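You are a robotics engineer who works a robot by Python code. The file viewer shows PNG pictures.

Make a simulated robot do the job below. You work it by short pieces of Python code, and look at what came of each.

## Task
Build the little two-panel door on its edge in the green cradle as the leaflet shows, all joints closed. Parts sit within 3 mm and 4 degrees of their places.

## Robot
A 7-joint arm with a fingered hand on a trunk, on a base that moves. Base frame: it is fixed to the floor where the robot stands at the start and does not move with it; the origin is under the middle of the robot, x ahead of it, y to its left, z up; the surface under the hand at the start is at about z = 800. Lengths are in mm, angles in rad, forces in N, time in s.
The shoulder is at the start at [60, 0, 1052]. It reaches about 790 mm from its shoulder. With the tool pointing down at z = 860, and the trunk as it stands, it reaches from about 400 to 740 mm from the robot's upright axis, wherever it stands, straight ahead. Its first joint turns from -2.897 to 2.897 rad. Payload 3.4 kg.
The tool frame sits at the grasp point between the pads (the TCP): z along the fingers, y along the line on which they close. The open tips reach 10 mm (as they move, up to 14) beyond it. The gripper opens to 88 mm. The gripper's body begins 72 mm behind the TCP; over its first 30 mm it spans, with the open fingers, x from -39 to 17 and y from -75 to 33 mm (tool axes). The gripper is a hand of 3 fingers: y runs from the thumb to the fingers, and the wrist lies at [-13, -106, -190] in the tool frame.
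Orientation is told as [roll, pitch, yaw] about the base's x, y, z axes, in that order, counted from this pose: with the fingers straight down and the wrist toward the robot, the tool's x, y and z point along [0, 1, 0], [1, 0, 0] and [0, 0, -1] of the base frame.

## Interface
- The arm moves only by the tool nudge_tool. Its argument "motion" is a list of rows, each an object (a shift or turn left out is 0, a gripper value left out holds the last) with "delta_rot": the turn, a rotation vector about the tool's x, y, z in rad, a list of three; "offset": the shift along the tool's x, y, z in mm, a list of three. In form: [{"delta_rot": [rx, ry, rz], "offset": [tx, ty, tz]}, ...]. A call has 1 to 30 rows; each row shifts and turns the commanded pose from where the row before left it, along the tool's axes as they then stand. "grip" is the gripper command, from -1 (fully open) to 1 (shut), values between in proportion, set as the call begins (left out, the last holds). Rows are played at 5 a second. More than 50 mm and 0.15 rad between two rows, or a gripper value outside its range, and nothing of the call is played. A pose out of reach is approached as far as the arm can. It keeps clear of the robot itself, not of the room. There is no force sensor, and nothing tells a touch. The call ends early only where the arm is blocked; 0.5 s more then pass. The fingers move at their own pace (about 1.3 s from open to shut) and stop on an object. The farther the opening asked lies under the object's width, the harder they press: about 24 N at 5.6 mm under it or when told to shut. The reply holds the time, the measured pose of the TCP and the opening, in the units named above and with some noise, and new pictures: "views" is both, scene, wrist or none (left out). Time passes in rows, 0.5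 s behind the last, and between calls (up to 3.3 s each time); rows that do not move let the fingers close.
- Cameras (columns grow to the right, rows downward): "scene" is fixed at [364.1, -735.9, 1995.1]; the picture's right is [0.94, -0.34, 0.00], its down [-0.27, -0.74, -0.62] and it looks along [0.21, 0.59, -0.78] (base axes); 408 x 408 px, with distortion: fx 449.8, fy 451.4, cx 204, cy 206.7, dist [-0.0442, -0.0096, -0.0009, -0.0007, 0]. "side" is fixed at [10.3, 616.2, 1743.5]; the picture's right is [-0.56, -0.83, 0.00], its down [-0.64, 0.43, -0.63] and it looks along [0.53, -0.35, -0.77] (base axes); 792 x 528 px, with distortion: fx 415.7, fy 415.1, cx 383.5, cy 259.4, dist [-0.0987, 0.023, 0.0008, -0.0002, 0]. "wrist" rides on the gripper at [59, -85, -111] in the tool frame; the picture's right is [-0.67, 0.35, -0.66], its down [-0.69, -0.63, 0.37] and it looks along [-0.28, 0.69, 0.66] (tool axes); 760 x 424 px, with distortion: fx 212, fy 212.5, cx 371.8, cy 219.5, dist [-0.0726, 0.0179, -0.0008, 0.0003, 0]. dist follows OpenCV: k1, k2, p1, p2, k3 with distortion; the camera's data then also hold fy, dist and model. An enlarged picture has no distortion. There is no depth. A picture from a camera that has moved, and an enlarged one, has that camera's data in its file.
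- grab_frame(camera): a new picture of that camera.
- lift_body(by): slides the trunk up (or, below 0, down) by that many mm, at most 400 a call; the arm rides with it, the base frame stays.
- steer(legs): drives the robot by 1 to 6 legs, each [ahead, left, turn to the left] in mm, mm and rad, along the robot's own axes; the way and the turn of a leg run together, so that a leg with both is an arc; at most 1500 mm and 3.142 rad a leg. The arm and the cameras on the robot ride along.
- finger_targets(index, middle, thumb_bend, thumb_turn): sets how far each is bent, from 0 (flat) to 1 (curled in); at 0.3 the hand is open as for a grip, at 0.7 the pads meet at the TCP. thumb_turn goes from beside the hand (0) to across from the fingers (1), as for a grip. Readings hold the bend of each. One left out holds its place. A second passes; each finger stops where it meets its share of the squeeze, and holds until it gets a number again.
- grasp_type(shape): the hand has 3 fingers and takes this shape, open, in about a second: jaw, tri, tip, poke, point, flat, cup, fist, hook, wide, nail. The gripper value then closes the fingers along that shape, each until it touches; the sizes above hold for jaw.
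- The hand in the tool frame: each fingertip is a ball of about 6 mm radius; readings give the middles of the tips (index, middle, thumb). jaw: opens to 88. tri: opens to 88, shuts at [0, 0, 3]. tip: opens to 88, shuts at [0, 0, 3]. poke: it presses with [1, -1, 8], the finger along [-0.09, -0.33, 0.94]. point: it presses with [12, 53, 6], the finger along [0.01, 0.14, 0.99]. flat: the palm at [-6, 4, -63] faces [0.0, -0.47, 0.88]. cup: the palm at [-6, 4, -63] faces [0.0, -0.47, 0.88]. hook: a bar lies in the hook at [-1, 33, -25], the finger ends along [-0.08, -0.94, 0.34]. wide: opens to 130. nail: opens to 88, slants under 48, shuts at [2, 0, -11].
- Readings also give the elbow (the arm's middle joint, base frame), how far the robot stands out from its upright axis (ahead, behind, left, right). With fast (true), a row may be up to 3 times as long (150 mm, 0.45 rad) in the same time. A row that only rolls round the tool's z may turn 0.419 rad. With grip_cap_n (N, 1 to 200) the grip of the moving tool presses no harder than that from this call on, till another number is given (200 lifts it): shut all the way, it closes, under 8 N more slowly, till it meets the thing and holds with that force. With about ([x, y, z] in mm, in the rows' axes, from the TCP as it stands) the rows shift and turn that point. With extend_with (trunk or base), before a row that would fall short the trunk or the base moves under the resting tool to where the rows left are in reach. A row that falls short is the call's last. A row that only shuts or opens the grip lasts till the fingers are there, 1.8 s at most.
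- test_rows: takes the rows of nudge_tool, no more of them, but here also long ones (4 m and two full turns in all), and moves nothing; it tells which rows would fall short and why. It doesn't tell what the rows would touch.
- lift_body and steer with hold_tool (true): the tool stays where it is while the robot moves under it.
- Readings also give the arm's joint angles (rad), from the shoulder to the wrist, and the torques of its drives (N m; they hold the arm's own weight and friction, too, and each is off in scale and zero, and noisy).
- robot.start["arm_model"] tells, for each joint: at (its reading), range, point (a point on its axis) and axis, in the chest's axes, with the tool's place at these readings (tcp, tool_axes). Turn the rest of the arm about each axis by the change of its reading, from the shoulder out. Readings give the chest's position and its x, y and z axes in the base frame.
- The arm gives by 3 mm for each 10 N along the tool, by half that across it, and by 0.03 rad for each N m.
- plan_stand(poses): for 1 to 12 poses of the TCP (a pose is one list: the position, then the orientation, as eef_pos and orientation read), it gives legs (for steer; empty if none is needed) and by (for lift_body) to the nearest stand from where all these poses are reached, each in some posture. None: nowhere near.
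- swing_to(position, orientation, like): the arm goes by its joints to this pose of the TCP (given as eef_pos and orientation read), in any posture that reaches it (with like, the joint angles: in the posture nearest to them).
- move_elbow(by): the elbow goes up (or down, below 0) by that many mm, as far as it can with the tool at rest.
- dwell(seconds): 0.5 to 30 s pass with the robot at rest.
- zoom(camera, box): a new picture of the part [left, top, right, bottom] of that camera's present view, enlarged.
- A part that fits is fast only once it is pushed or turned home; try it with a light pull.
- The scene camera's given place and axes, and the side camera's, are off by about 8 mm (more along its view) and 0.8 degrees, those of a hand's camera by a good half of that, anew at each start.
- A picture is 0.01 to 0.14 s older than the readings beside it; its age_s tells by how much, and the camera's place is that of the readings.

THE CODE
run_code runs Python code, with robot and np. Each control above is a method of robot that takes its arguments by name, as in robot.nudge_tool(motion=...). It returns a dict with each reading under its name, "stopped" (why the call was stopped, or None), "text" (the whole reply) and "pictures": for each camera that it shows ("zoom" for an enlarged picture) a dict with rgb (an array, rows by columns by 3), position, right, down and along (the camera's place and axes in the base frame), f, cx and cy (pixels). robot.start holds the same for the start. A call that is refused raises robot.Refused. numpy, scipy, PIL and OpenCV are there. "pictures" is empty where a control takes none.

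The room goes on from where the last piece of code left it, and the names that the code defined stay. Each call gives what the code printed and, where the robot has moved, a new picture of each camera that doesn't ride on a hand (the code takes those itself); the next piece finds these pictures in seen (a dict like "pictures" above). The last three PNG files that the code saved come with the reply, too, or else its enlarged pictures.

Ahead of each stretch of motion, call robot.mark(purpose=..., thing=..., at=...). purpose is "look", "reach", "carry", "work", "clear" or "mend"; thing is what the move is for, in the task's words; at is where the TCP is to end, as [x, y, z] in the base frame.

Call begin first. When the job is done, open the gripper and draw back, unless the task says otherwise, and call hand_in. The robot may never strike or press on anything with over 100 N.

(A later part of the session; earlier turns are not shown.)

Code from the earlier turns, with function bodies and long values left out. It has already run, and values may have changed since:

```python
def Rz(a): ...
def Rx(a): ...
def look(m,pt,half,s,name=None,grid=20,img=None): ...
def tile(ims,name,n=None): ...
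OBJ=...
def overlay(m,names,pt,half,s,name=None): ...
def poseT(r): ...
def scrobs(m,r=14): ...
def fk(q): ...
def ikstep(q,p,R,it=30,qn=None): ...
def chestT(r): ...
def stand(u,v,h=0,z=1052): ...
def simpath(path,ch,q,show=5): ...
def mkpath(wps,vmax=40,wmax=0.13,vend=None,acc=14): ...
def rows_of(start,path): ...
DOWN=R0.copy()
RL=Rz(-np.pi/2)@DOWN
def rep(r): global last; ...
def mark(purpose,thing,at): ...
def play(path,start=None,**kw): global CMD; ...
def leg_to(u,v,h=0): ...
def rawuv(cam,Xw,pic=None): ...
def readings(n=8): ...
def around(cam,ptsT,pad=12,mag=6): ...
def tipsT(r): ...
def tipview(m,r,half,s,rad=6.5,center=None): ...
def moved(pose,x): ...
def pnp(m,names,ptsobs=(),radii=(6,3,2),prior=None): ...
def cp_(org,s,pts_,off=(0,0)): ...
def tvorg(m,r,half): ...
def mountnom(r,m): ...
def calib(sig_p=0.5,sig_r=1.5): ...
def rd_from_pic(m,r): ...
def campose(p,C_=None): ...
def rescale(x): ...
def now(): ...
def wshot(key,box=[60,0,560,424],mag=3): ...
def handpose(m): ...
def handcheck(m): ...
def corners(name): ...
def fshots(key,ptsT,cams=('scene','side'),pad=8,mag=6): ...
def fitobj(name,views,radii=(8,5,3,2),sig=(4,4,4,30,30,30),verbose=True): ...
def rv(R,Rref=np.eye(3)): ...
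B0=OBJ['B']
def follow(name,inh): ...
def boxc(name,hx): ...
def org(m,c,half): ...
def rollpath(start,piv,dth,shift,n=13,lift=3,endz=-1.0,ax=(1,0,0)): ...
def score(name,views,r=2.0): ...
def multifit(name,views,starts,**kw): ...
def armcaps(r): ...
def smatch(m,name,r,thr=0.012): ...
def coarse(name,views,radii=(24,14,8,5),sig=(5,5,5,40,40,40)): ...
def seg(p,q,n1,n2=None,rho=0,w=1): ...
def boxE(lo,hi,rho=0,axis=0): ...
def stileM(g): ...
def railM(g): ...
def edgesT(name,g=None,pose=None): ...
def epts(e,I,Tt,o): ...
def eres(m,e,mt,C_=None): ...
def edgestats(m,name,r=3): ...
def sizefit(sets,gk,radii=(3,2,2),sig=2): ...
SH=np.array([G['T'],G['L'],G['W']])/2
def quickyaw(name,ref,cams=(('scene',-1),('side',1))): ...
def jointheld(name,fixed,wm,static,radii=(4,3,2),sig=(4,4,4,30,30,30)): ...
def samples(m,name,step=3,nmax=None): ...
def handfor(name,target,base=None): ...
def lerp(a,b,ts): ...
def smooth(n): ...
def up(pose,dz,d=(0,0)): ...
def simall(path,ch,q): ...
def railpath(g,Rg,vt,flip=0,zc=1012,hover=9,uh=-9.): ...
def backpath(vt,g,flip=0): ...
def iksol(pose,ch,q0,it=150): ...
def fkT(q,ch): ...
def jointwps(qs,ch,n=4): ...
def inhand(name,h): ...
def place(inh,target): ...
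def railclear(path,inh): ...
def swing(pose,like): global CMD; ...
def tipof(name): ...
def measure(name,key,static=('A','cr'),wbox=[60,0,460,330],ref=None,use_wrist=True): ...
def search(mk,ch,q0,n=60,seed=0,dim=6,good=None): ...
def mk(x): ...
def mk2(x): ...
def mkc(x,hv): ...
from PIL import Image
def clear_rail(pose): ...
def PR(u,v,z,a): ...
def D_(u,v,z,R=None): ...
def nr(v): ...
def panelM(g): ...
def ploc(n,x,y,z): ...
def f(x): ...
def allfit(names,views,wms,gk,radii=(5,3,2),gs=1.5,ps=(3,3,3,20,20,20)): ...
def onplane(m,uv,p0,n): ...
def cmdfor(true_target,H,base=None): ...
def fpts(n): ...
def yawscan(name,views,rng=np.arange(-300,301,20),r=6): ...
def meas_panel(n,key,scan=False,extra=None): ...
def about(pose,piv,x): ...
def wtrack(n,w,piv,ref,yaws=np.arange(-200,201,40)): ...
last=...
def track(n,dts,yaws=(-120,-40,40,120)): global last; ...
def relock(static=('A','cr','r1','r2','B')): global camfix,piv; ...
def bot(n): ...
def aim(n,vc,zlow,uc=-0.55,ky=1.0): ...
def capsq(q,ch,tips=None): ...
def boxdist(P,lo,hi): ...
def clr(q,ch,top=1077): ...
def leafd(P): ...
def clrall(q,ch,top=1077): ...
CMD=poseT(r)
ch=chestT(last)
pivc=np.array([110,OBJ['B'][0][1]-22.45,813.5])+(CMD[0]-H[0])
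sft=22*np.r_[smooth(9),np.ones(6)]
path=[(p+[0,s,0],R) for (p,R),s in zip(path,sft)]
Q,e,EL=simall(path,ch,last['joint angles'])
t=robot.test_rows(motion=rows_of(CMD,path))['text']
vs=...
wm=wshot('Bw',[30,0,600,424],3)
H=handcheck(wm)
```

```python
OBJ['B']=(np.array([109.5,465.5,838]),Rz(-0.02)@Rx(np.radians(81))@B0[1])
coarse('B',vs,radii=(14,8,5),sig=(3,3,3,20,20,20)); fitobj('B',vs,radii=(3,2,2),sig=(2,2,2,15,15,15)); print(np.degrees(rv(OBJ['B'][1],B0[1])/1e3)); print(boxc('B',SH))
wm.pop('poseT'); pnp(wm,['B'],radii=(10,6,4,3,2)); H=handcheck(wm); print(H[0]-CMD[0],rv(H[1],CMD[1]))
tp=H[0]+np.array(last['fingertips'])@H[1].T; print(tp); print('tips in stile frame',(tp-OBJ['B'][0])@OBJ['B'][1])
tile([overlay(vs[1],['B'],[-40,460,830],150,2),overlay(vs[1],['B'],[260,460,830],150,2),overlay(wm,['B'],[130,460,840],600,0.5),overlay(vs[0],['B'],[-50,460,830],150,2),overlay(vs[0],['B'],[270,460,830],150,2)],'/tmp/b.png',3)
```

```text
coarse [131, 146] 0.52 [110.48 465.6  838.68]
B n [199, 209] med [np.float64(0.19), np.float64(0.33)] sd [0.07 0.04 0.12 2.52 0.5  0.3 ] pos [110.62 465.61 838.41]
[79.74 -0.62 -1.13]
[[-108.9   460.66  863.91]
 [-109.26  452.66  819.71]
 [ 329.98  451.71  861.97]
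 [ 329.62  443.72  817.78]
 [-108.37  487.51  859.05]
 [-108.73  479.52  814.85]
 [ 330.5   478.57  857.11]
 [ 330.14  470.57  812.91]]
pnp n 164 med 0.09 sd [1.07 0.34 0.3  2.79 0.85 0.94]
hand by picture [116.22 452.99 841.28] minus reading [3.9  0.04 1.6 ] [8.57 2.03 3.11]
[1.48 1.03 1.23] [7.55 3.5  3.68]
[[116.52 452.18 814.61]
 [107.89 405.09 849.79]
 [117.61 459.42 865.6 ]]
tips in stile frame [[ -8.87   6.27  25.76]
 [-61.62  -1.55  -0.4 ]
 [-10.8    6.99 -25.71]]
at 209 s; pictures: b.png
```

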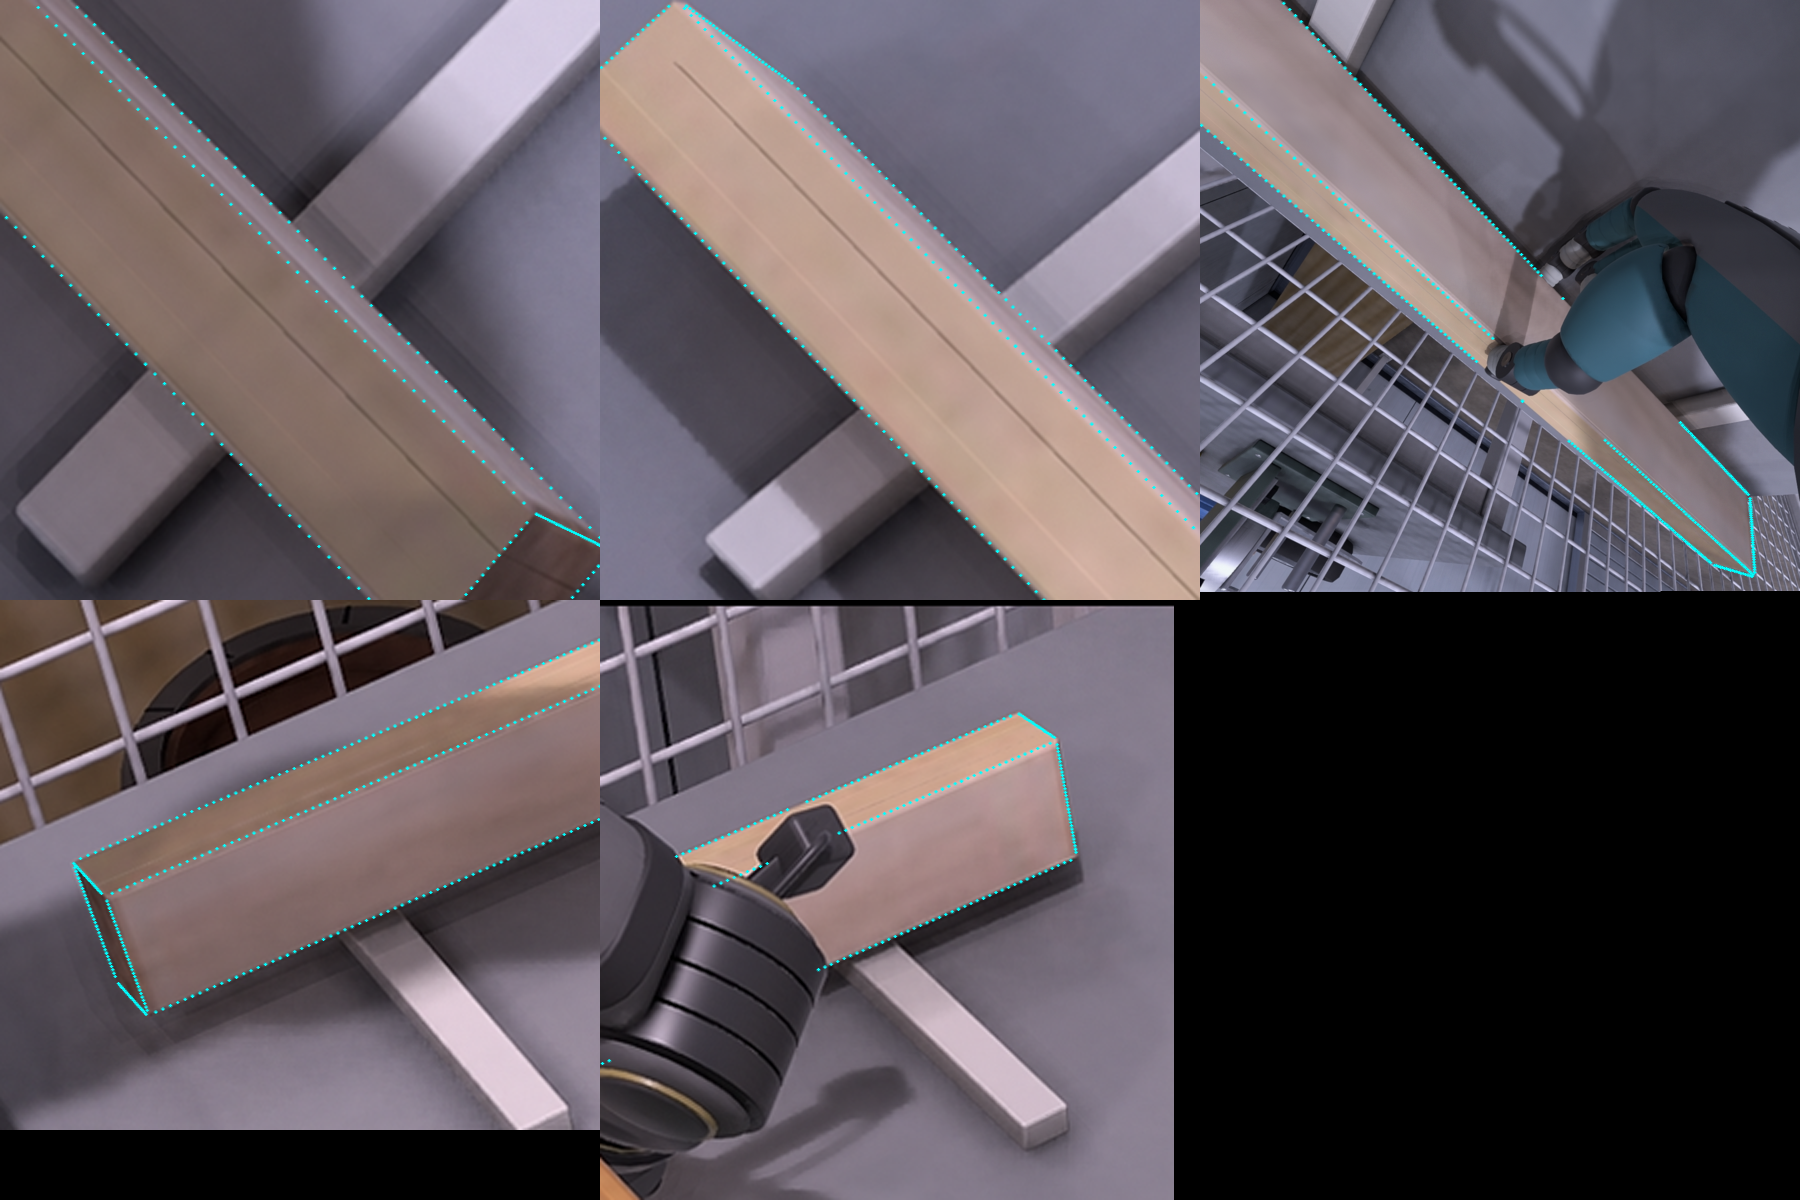

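```python
p,R=CMD
out=[(p+[0,0,-1.2],R),(p+[0,0,-1.9],R),(p+[0,-2.5,-1.9],R),(p+[0,-6,-1.9],R),(p+[0,-10.5,-1.7],R),(p+[0,-15,-1.2],R)]
mark('clear','top stile',out[-1][0])
r=play(out,grip=-0.12)
OBJ['B']=(np.array([110.6,460,836.0]),Rz(-0.02)@Rx(np.pi/2)@B0[1])
vs=fshots('g9',np.r_[corners('B')+[0,10,0],corners('B')-[0,15,0]]); coarse('B',vs,radii=(24,14,8,5),sig=(3,6,3,20,20,20)); fitobj('B',vs,radii=(3,2,2),sig=(2,2,2,15,15,15)); print(np.degrees(rv(OBJ['B'][1],B0[1])/1e3)); print(boxc('B',SH))
print(tipsT(now()),clr(np.array(last['joint angles']),chestT(last)))
wm=wshot('Bw',[200,100,520,330],4)
tile([overlay(vs[1],['B'],[110,455,830],480,0.8),tipview(vs[1],now(),128,3),overlay(vs[0],['B'],OBJ['B'][0],384,1),look(wm,[112,440,825],384,1,grid=None)],'/tmp/a.png',2)
```

```text
t 211.0 stopped None | T pos [112.97 437.72 839.7 ] | width 48.7 bend [0.47, 1.0, 0.48, 0.99] | q [ 0.19  1.08 -0.04  1.45  0.94  1.07  0.68] | tq [  0.81 -12.34  -1.16  -2.98  -0.15  -0.18   0.02]
   tips [[0.9, 31.1, 3.0], [-8.5, -1.4, -48.6], [1.2, -30.0, 2.9]] base [-400.19  367.74] -0.007 chest z 1115.0
   rows 6 miss [-1.77  0.76  0.85] mrad [ 2.75 -1.21  2.29]
coarse [132, 90] 0.69 [110.31 461.23 836.38]
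B n [200, 152] med [np.float64(0.15), np.float64(0.4)] sd [0.07 0.09 0.12 4.74 0.53 0.47] pos [110.7  461.84 835.67]
[90.7  -0.74 -0.65]
[[-108.98  451.32  857.84]
 [-108.95  451.88  812.93]
 [ 329.93  444.52  858.06]
 [ 329.96  445.07  813.15]
 [-108.56  478.62  858.18]
 [-108.53  479.17  813.27]
 [ 330.35  471.81  858.4 ]
 [ 330.39  472.36  813.49]]
[[112.35 435.79 808.13]
 [103.08 389.78 848.18]
 [112.39 445.13 868.51]] (np.float64(23.41373902389458), np.float64(454.0911052001595))
at 211 s; pictures: scene, side, a.png
```

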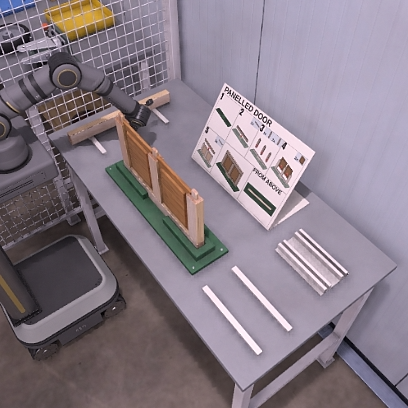

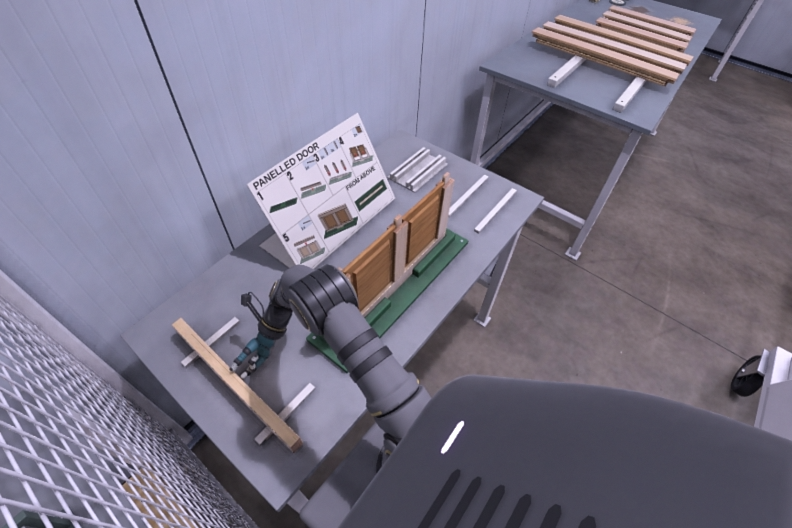

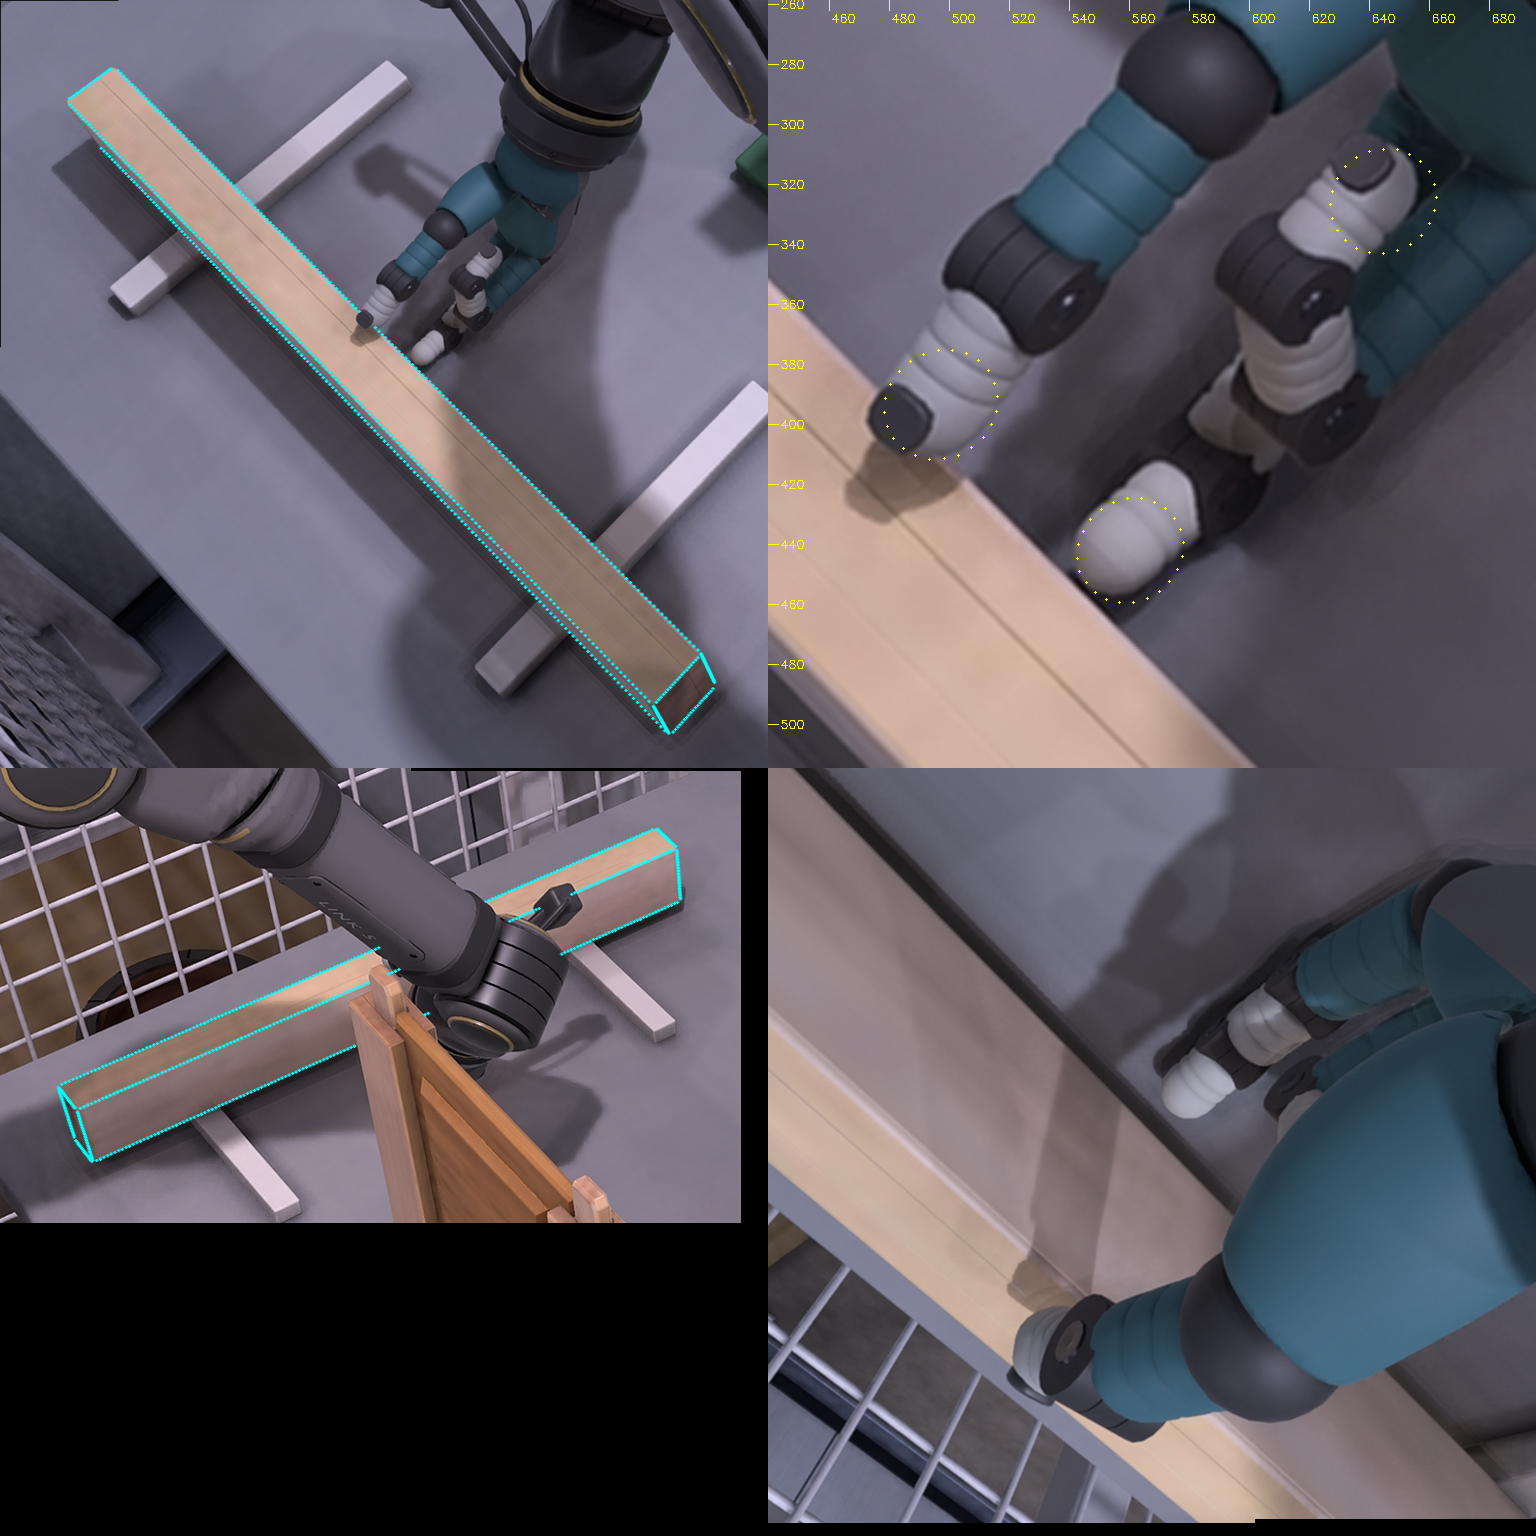

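```python
yawB=np.arctan2(OBJ['B'][1][1,1],OBJ['B'][1][0,1]); print(yawB)
RT=Rz(yawB+0.002)@RL
tg=(np.array([110.7+4.3,461.0,886.]),RT)
path=mkpath([CMD,(CMD[0]+[0,-1,21],Rx(np.radians(55))@RT),tg],vmax=35)
Q,e,EL=simall(path,chestT(last),last['joint angles']); print(len(path),e,np.round([clr(q,chestT(last)) for q in Q]).T)
for p,R in path: print(((p-[4.3,0,0])+np.array(last['fingertips'])[[0,2]]@R.T)[:,1:].round().tolist(),end=' ')
mark('reach','top stile',[110.7,461.8,851])
r=play(path)
r=rep(robot.grasp_type(shape='jaw'))
vs=fshots('g9',corners('B')); fitobj('B',vs,radii=(3,2,2),sig=(2,2,2,15,15,15)); print(np.degrees(rv(OBJ['B'][1],B0[1])/1e3)); print(boxc('B',SH))
wm=wshot('Bw',[30,0,560,424],3); pnp(wm,['B','cr','r1'],radii=(10,6,4,3,2)); H=handcheck(wm); print(H[0]-CMD[0],rv(H[1],RL))
Image.fromarray(overlay(wm,['B','r1','cr'],[110,460,850],600,1)).save('/tmp/a.png')
```

```text
-0.015509221408843376
14 0.0029198251979988933 [[ 23.  29.  43.  63.  86. 107. 130. 154. 167. 177. 188. 199. 209. 216. 219.]
 [454. 455. 457. 459. 462. 464. 473. 495. 517. 538. 562. 586. 604. 615. 620.]]
[[434.0, 810.0], [445.0, 870.0]] [[431.0, 815.0], [447.0, 873.0]] [[427.0, 821.0], [450.0, 878.0]] [[423.0, 828.0], [454.0, 881.0]] [[420.0, 835.0], [456.0, 883.0]] [[417.0, 841.0], [460.0, 885.0]] [[416.0, 848.0], [464.0, 886.0]] [[416.0, 854.0], [468.0, 887.0]] [[417.0, 861.0], [473.0, 887.0]] [[420.0, 868.0], [478.0, 886.0]] [[423.0, 874.0], [483.0, 885.0]] [[426.0, 879.0], [487.0, 884.0]] [[429.0, 882.0], [490.0, 884.0]] [[430.0, 883.0], [491.0, 883.0]] t 214.3 stopped None | T pos [114.06 463.28 887.3 ] | width 51.4 bend [0.47, 0.93, 0.46, 1.0] | q [-0.91  1.07 -0.75  1.36  0.06  1.15  1.94] | tq [ -0.36 -12.36  -4.34  -4.01  -0.46   0.2    0.08]
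   tips [[0.4, 30.3, 3.3], [-8.4, -2.8, -39.9], [0.3, -31.9, 2.7]] base [-400.19  367.74] -0.007 chest z 1115.0
   rows 14 miss [-0.94  2.28  1.3 ] mrad [-1.01 -0.99 -1.76]
t 215.2 stopped None | T pos [113.84 463.24 887.2 ] | width 79.2 bend [0.31, 0.35, 0.36, 0.98] | q [-0.91  1.07 -0.75  1.36  0.06  1.15  1.94] | tq [  0.   -12.89  -4.15  -3.76  -0.35   0.13   0.04]
   tips [[4.0, 47.7, 3.6], [-9.0, 44.3, 4.0], [-0.3, -49.2, 0.8]] base [-400.19  367.74] -0.007 chest z 1115.0
B n [217, 66] med [np.float64(0.15), np.float64(0.21)] sd [0.09 0.08 0.12 3.86 0.67 0.55] pos [110.66 461.84 835.67]
[90.82 -0.71 -0.65]
[[-109.01  451.2   857.91]
 [-109.    451.85  813.  ]
 [ 329.91  444.55  857.96]
 [ 329.92  445.2   813.05]
 [-108.6   478.49  858.3 ]
 [-108.58  479.14  813.39]
 [ 330.32  471.84  858.35]
 [ 330.34  472.49  813.44]]
pnp n 459 med 0.36 sd [0.24 0.06 0.1  0.31 0.52 0.32]
hand by picture [111.78 461.75 887.14] minus reading [-0.33  0.3  -0.17] [ 0.24 -2.63  0.14]
[-3.22  0.75  1.14] [ -1.65  -1.13 -15.58]
at 220 s; pictures: scene, side, a.png
```

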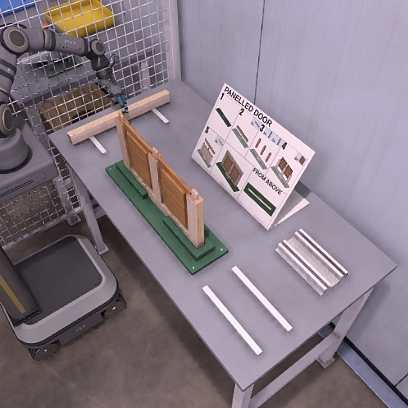

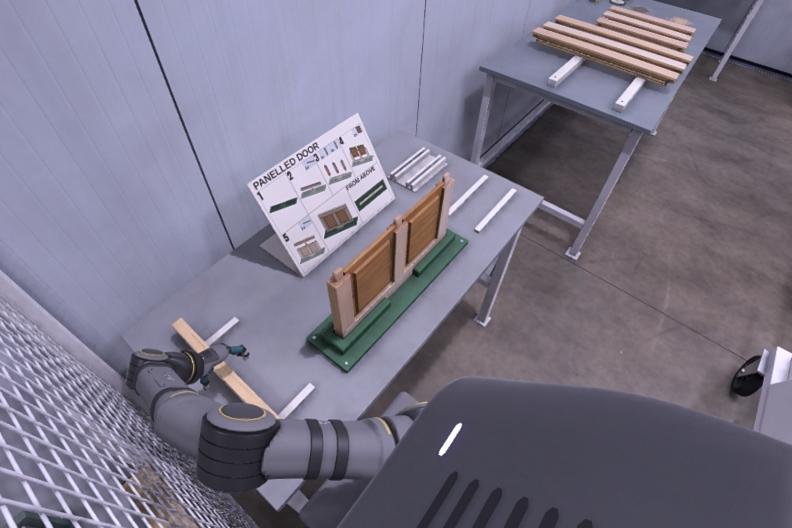

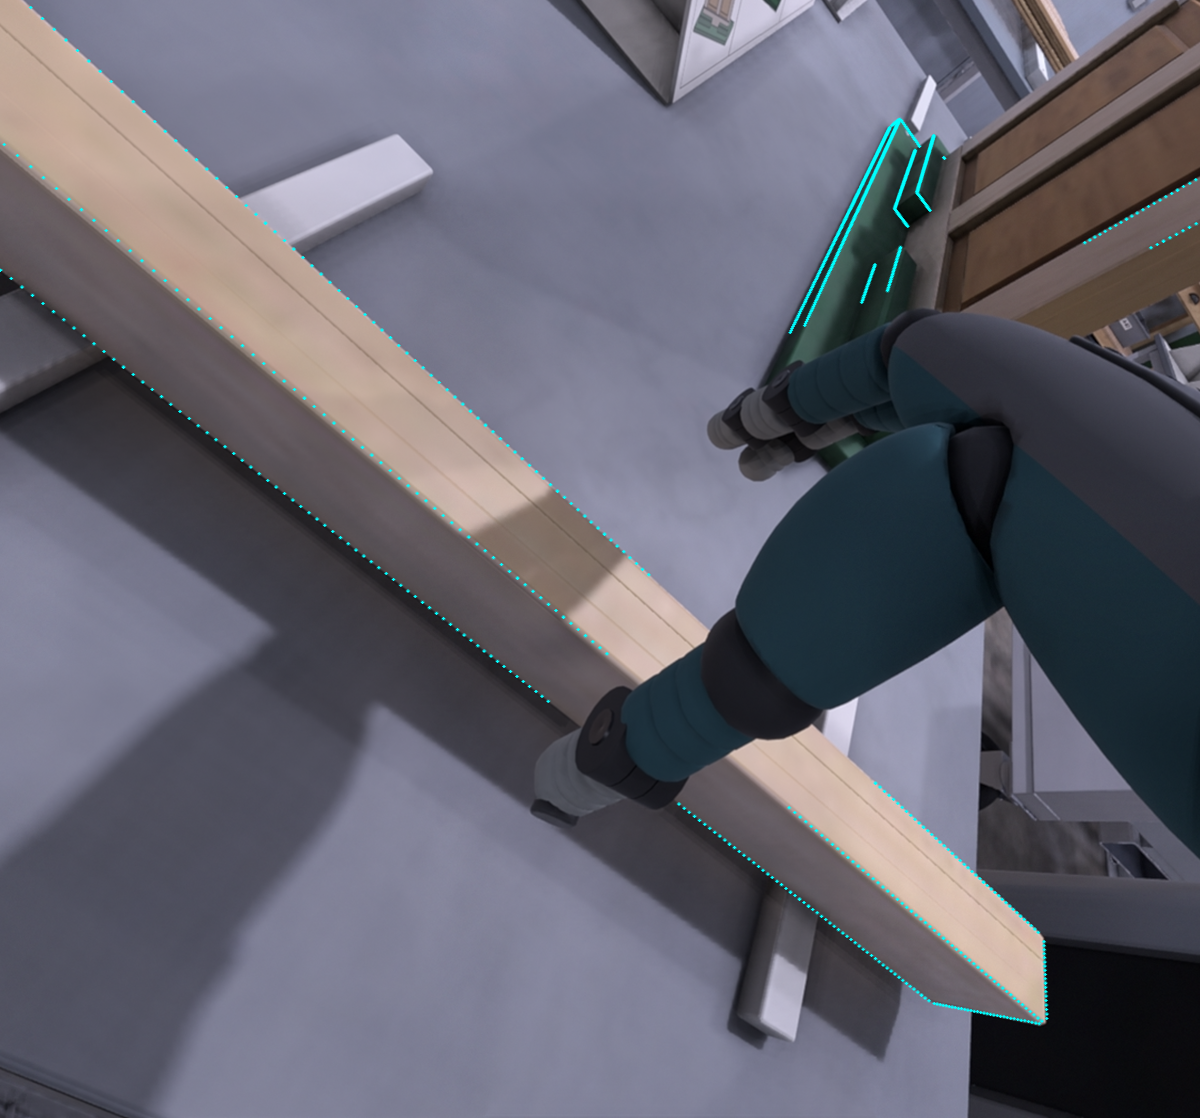

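```python
tg=cmdfor((np.array([110.6,460.8,850.5]),Rz(-0.0152)@RL),H); print(tg[0],rv(tg[1],RL))
r=play(mkpath([CMD,up(tg,18),tg],vmax=14,vend=3),grip=0.05)
wm=wshot('Bw',[30,0,560,424],3); pnp(wm,['B','cr','r1'],radii=(10,6,4,3,2)); H=handcheck(wm); print(H[0]-CMD[0],rv(H[1],RL)); print('inhand',inhand('B',H)[0])
rs=[poseT(now())[0] for i in range(12)]; print('mean reading',np.mean(rs,0))
Image.fromarray(overlay(wm,['B','r1','cr'],[110,460,850],600,1)).save('/tmp/a.png')
```

```text
[113.82 460.05 849.35] [  1.66   1.12 -13.13]
t 223.4 stopped None | T pos [112.01 462.02 849.7 ] | width 39.1 bend [0.54, 0.51, 0.53, 1.0] | q [-0.89  1.15 -0.72  1.33  0.08  1.1   1.97] | tq [  0.01 -12.61  -4.02  -3.16  -0.36   0.05   0.05]
   tips [[4.4, 23.8, 3.5], [-9.5, 27.1, 2.5], [0.1, -23.4, 2.1]] base [-400.19  367.74] -0.007 chest z 1115.0
   rows 4 miss [-1.81  1.96  0.35] mrad [-2.68 -2.09 -4.14]
pnp n 432 med 0.36 sd [0.28 0.09 0.12 0.29 0.55 0.38]
hand by picture [111.38 461.12 850.2 ] minus reading [-0.99  0.35  1.09] [ 0.72 -3.74  0.79]
[-2.45  1.06  0.85] [ -0.84  -1.73 -14.91]
inhand [-0.75 -0.73 14.53]
mean reading [112.36 460.77 849.11]
at 223 s; pictures: scene, side, a.png
```

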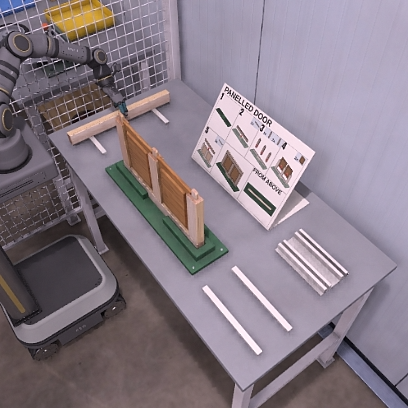

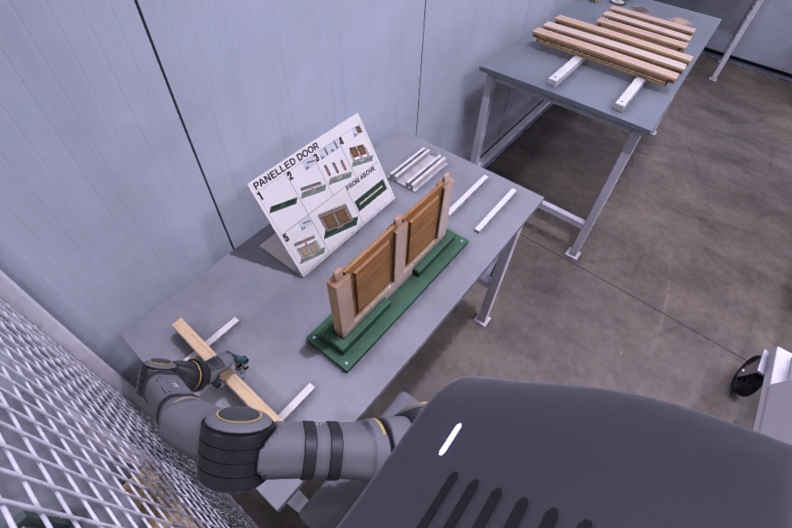

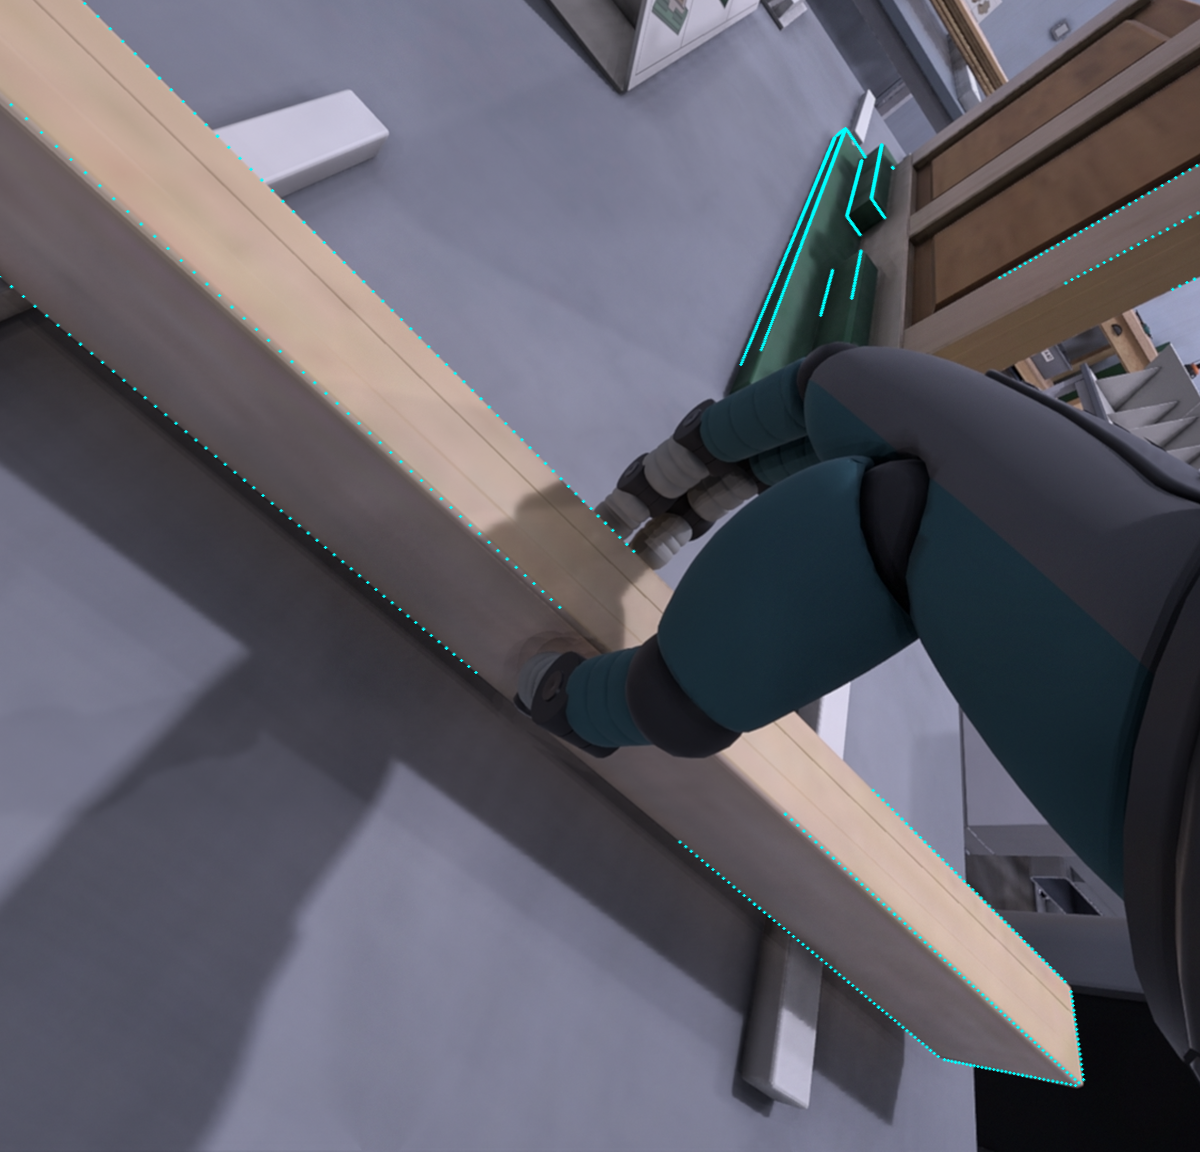

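```python
tg=(CMD[0]+[-1.3,0,0],CMD[1])
r=play([tg]*6,grip=1,grip_cap_n=7.5)
vs=fshots('g9',corners('B')); fitobj('B',vs,radii=(3,2,2),sig=(2,2,2,15,15,15)); print(np.degrees(rv(OBJ['B'][1],B0[1])/1e3))
wm=wshot('Bw',[30,0,560,424],3); pnp(wm,['B','cr','r1'],radii=(10,6,4,3,2)); H=handcheck(wm); print(H[0]-CMD[0],rv(H[1],RL)); IHB=inhand('B',H); print('inhand',IHB[0])
rs=[poseT(now())[0] for i in range(12)]; print('mean reading',np.mean(rs,0))
Image.fromarray(overlay(wm,['B','r1','cr'],[110,460,850],600,1)).save('/tmp/a.png')
```

```text
t 225.1 stopped None | T pos [112.47 462.5  848.3 ] | width 25.3 bend [0.6, 0.6, 0.58, 1.0] | q [-0.89  1.15 -0.72  1.34  0.08  1.1   1.97] | tq [  0.14 -13.13  -4.58  -3.74  -0.51   0.11   0.05]
   tips [[5.6, 17.5, 3.3], [-9.1, 18.3, 3.1], [-0.1, -19.2, 1.7]] base [-400.19  367.74] -0.007 chest z 1114.9
   rows 6 miss [-0.06  2.45 -1.05] mrad [-2.65 -0.1  -4.14]
B n [217, 66] med [np.float64(0.15), np.float64(0.15)] sd [0.08 0.07 0.12 3.55 0.66 0.51] pos [110.54 462.39 835.72]
[91.08 -0.76 -0.69]
pnp n 452 med 0.58 sd [0.21 0.1  0.12 0.4  0.52 0.41]
hand by picture [109.51 460.91 849.53] minus reading [-1.99 -1.27  1.35] [ 5.8  -1.89  0.48]
[-3.02  0.86  0.18] [  3.79  -0.93 -15.93]
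inhand [ 0.99 -1.44 13.82]
mean reading [111.49 462.19 848.18]
at 225 s; pictures: scene, side, a.png
```

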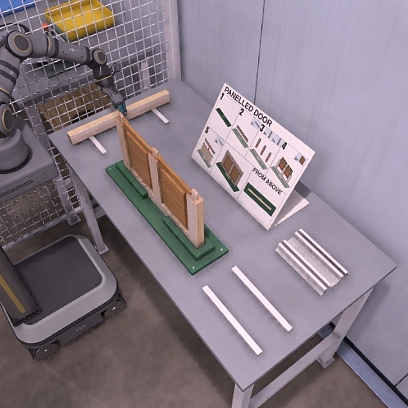

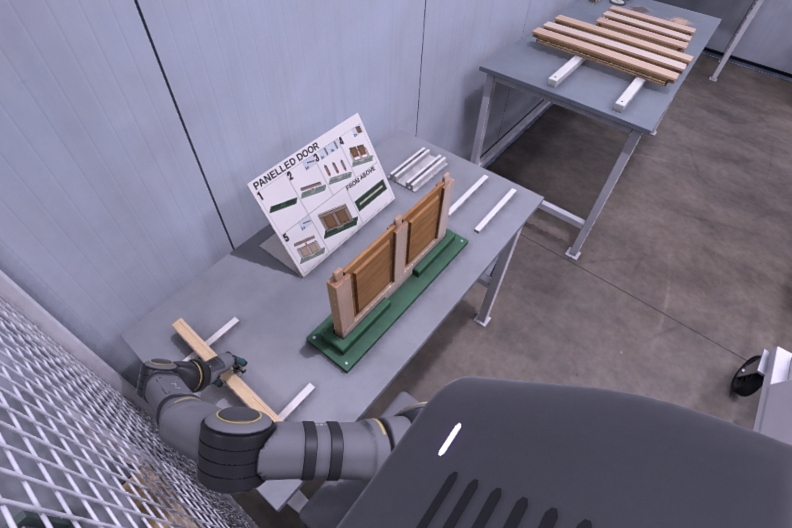

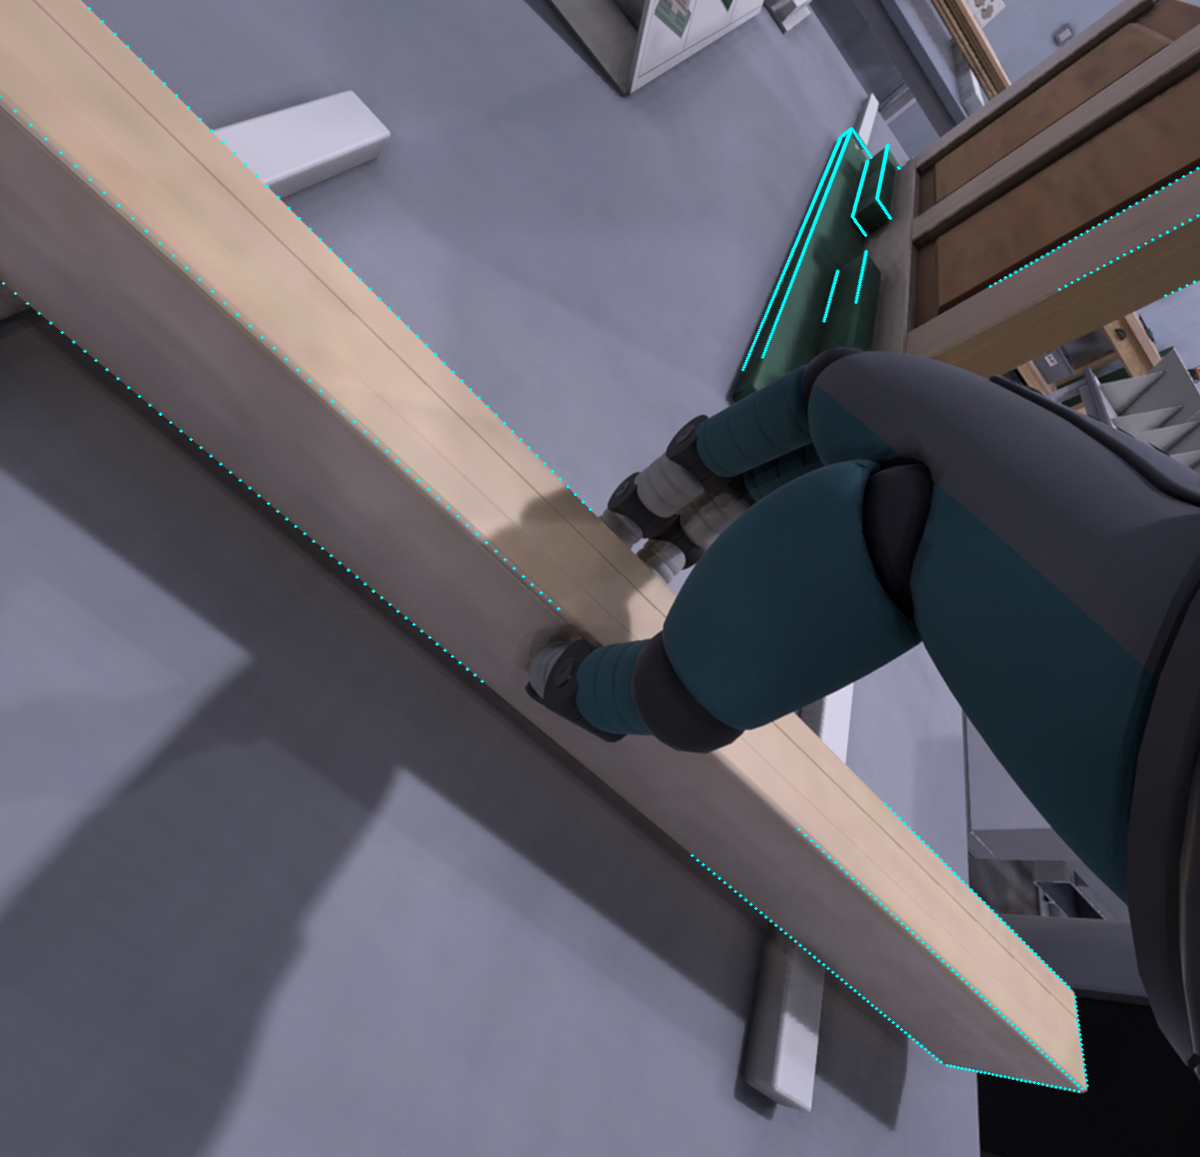

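```python
def mj(t): t=np.clip(t,0,1); return t**3*(10-15*t+6*t*t)
def ss(t): t=np.clip(t,0,1); return t*t*(3-2*t)
BT=(np.array([-0.65,-0.3,1073.2]),Rz(np.pi/2)@Rx(np.pi/2)@B0[1]); BT=(BT[0],np.round(BT[1])); print(BT[1])
OBJ['B']=(OBJ['B'][0],Rz(-0.0155)@np.round(Rx(np.pi/2)@B0[1]))
IHB=(np.array([0.3,-1.3,14.0]),IHB[1]); IHB=(IHB[0],H[1].T@OBJ['B'][1])
end=(np.array([2.5,-1.0,1125.]),Rz(np.pi/2+0.0155)@CMD[1]); print(rv(end[1],DOWN))
N=29; path=[]
for k in range(1,N+1):
    t=k/N; s=0.5*ss((t-0.2)/0.8)+0.5*mj((t-0.2)/0.8); z=CMD[0][2]+(1135-CMD[0][2])*(0.6*ss(t/0.55)+0.4*mj(t/0.55))-10*ss((t-0.7)/0.3)
    p=CMD[0]+(end[0]-CMD[0])*s; p[2]=z; path.append((p,Rz((np.pi/2+0.0155)*mj((t-0.12)/0.88))@CMD[1]))
rows=rows_of(CMD,path); print(max(np.linalg.norm(r_['offset']) for r_ in rows),max(np.linalg.norm(r_['delta_rot']) for r_ in rows))
ch=chestT(last); Q,e,EL=simall(path,ch,last['joint angles']); print(e,Q[-1].round(2),np.abs(np.diff(Q,axis=0)).max(),'J6min',Q[:,5].min())
def segd(P,a,b):
    d=b-a; t=np.clip((P-a)@d/(d@d),0,1); return np.linalg.norm(P-(a+np.outer(t,d)),axis=1).min()
for (p,R),q,el in list(zip(path,Q[1:],EL))[::2]:
    c=p+R@IHB[0]; P=c+np.outer(np.linspace(-219,219,41),R[:,0]); ps=fk(q)[2]@ch[1].T+ch[0]
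    print(p.round(),'door %.0f'%(boxdist(P,[-14.3,-220,816],[13.3,220,1077]).min()-22.5),'vmax %.0f'%P[:,1].max(),'leaf %.0f'%(leafd(P).min()-27),'arm %.0f'%min(segd(P,ps[3],ps[1])-85,segd(P,ps[3],ps[5])-79),'armdoor %.0f armv %.0f'%clr(q,ch),'elb',el.round())
print(robot.test_rows(motion=rows)['text'])
```

```text
[[-1.  0.  0.]
 [ 0.  1. -0.]
 [-0. -0. -1.]]
[-1.14  1.65  2.37]
34.44017506904078 0.11633216715432657
0.02603425581418557 [-1.31 -1.01 -1.55  1.34 -0.73  1.13 -0.5 ] 0.22496421162360591 J6min 0.8991305953723687
[113. 460. 852.] door 220 vmax 464 leaf 298 arm 150 armdoor 217 armv 621 elb [-168.  545. 1199.]
[113. 460. 871.] door 220 vmax 464 leaf 298 arm 150 armdoor 217 armv 621 elb [-173.  545. 1209.]
[113. 460. 910.] door 220 vmax 464 leaf 298 arm 150 armdoor 217 armv 619 elb [-183.  543. 1229.]
[112. 458. 964.] door 214 vmax 464 leaf 301 arm 150 armdoor 215 armv 613 elb [-197.  536. 1255.]
[ 109.  443. 1022.] door 189 vmax 466 leaf 304 arm 150 armdoor 205 armv 597 elb [-217.  522. 1287.]
[ 101.  412. 1075.] door 139 vmax 465 leaf 304 arm 147 armdoor 185 armv 565 elb [-243.  496. 1321.]
[  90.  366. 1114.] door 73 vmax 457 leaf 300 arm 150 armdoor 154 armv 514 elb [-273.  453. 1354.]
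[  76.  308. 1133.] door 24 vmax 440 leaf 290 arm 150 armdoor 121 armv 447 elb [-304.  376. 1375.]
[  61.  243. 1135.] door 22 vmax 411 leaf 278 arm 150 armdoor 73 armv 425 elb [-337.  282. 1364.]
[  45.  176. 1135.] door 22 vmax 372 leaf 275 arm 150 armdoor 48 armv 425 elb [-367.  226. 1335.]
[  30.  115. 1135.] door 21 vmax 325 leaf 283 arm 150 armdoor 45 armv 425 elb [-382.  185. 1300.]
[  18.   63. 1133.] door 19 vmax 281 leaf 297 arm 150 armdoor 43 armv 425 elb [-382.  160. 1273.]
[   9.   26. 1129.] door 16 vmax 245 leaf 309 arm 150 armdoor 41 armv 425 elb [-374.  149. 1259.]
[   4.    5. 1126.] door 13 vmax 224 leaf 316 arm 150 armdoor 39 armv 425 elb [-367.  145. 1254.]
[   2.   -1. 1125.] door 11 vmax 218 leaf 316 arm 150 armdoor 39 armv 425 elb [-365.  146. 1255.]
every row is in reach
fingertips at the last pose, as now bent (base frame): [[562.0, 222.0, 1122.0], [567.0, 209.0, 1122.0], [529.0, 207.0, 1123.0]]
at 225 s; pictures: scene, side
```

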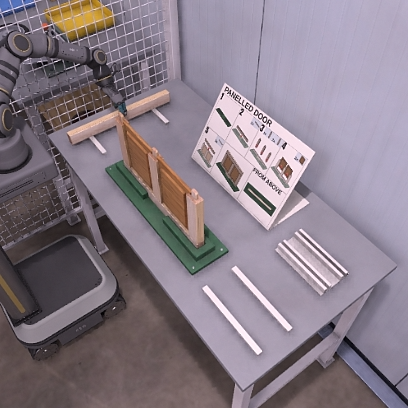

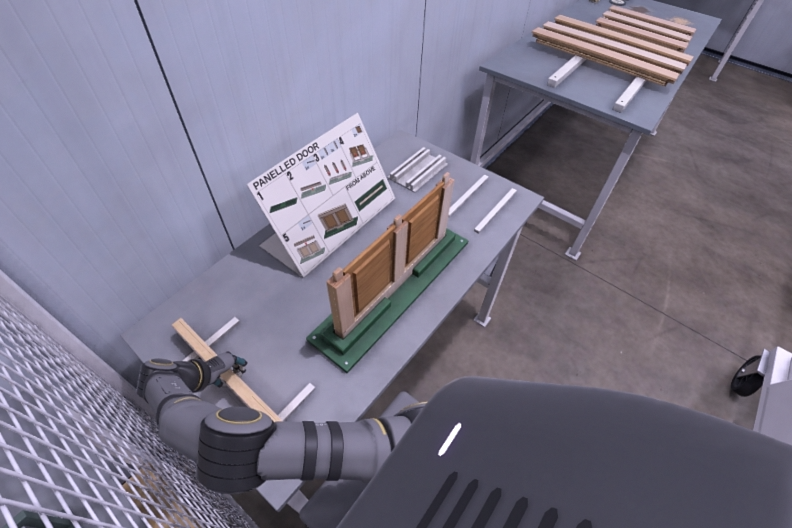

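```python
end=(np.array([2.5,-1.0,1137.]),end[1]); path=[]
for k in range(1,N+1):
    t=k/N; s=0.5*ss((t-0.2)/0.8)+0.5*mj((t-0.2)/0.8); z=CMD[0][2]+(1151-CMD[0][2])*(0.6*ss(t/0.56)+0.4*mj(t/0.56))-14*ss((t-0.68)/0.32)
    p=CMD[0]+(end[0]-CMD[0])*s; p[2]=z; path.append((p,Rz((np.pi/2+0.0155)*mj((t-0.12)/0.88))@CMD[1]))
t=robot.test_rows(motion=rows_of(CMD,path))['text']; print(t)
if t.startswith('every row'):
    mark('carry','top stile',end[0])
    r=play(path+[path[-1]])
    follow('B',IHB)
    wm=wshot('Bw',[0,0,600,424],3); ST=('A','cr','r1','r2','r3','p1','p2')
    Image.fromarray(overlay(wm,['B','r1','r2','r3'],[0,0,1090],750,1)).save('/tmp/a.png')
```

```text
every row is in reach
fingertips at the last pose, as now bent (base frame): [[562.0, 222.0, 1134.0], [567.0, 209.0, 1134.0], [529.0, 207.0, 1135.0]]
t 232.0 stopped None | T pos [   1.36    0.66 1137.3 ] | width 25.3 bend [0.6, 0.6, 0.58, 1.0] | q [-1.33 -1.07 -1.45  1.31 -0.84  1.21 -0.44] | tq [ 0.4  11.46  6.54 -2.9   0.31 -0.76  0.1 ]
   tips [[5.6, 17.5, 3.3], [-9.1, 18.3, 3.1], [-0.1, -19.2, 1.7]] base [-400.19  367.74] -0.007 chest z 1115.0
   rows 30 miss [-1.14  1.66  0.3 ] mrad [-3.87  1.35 -1.43]
at 232 s; pictures: scene, side, a.png
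```

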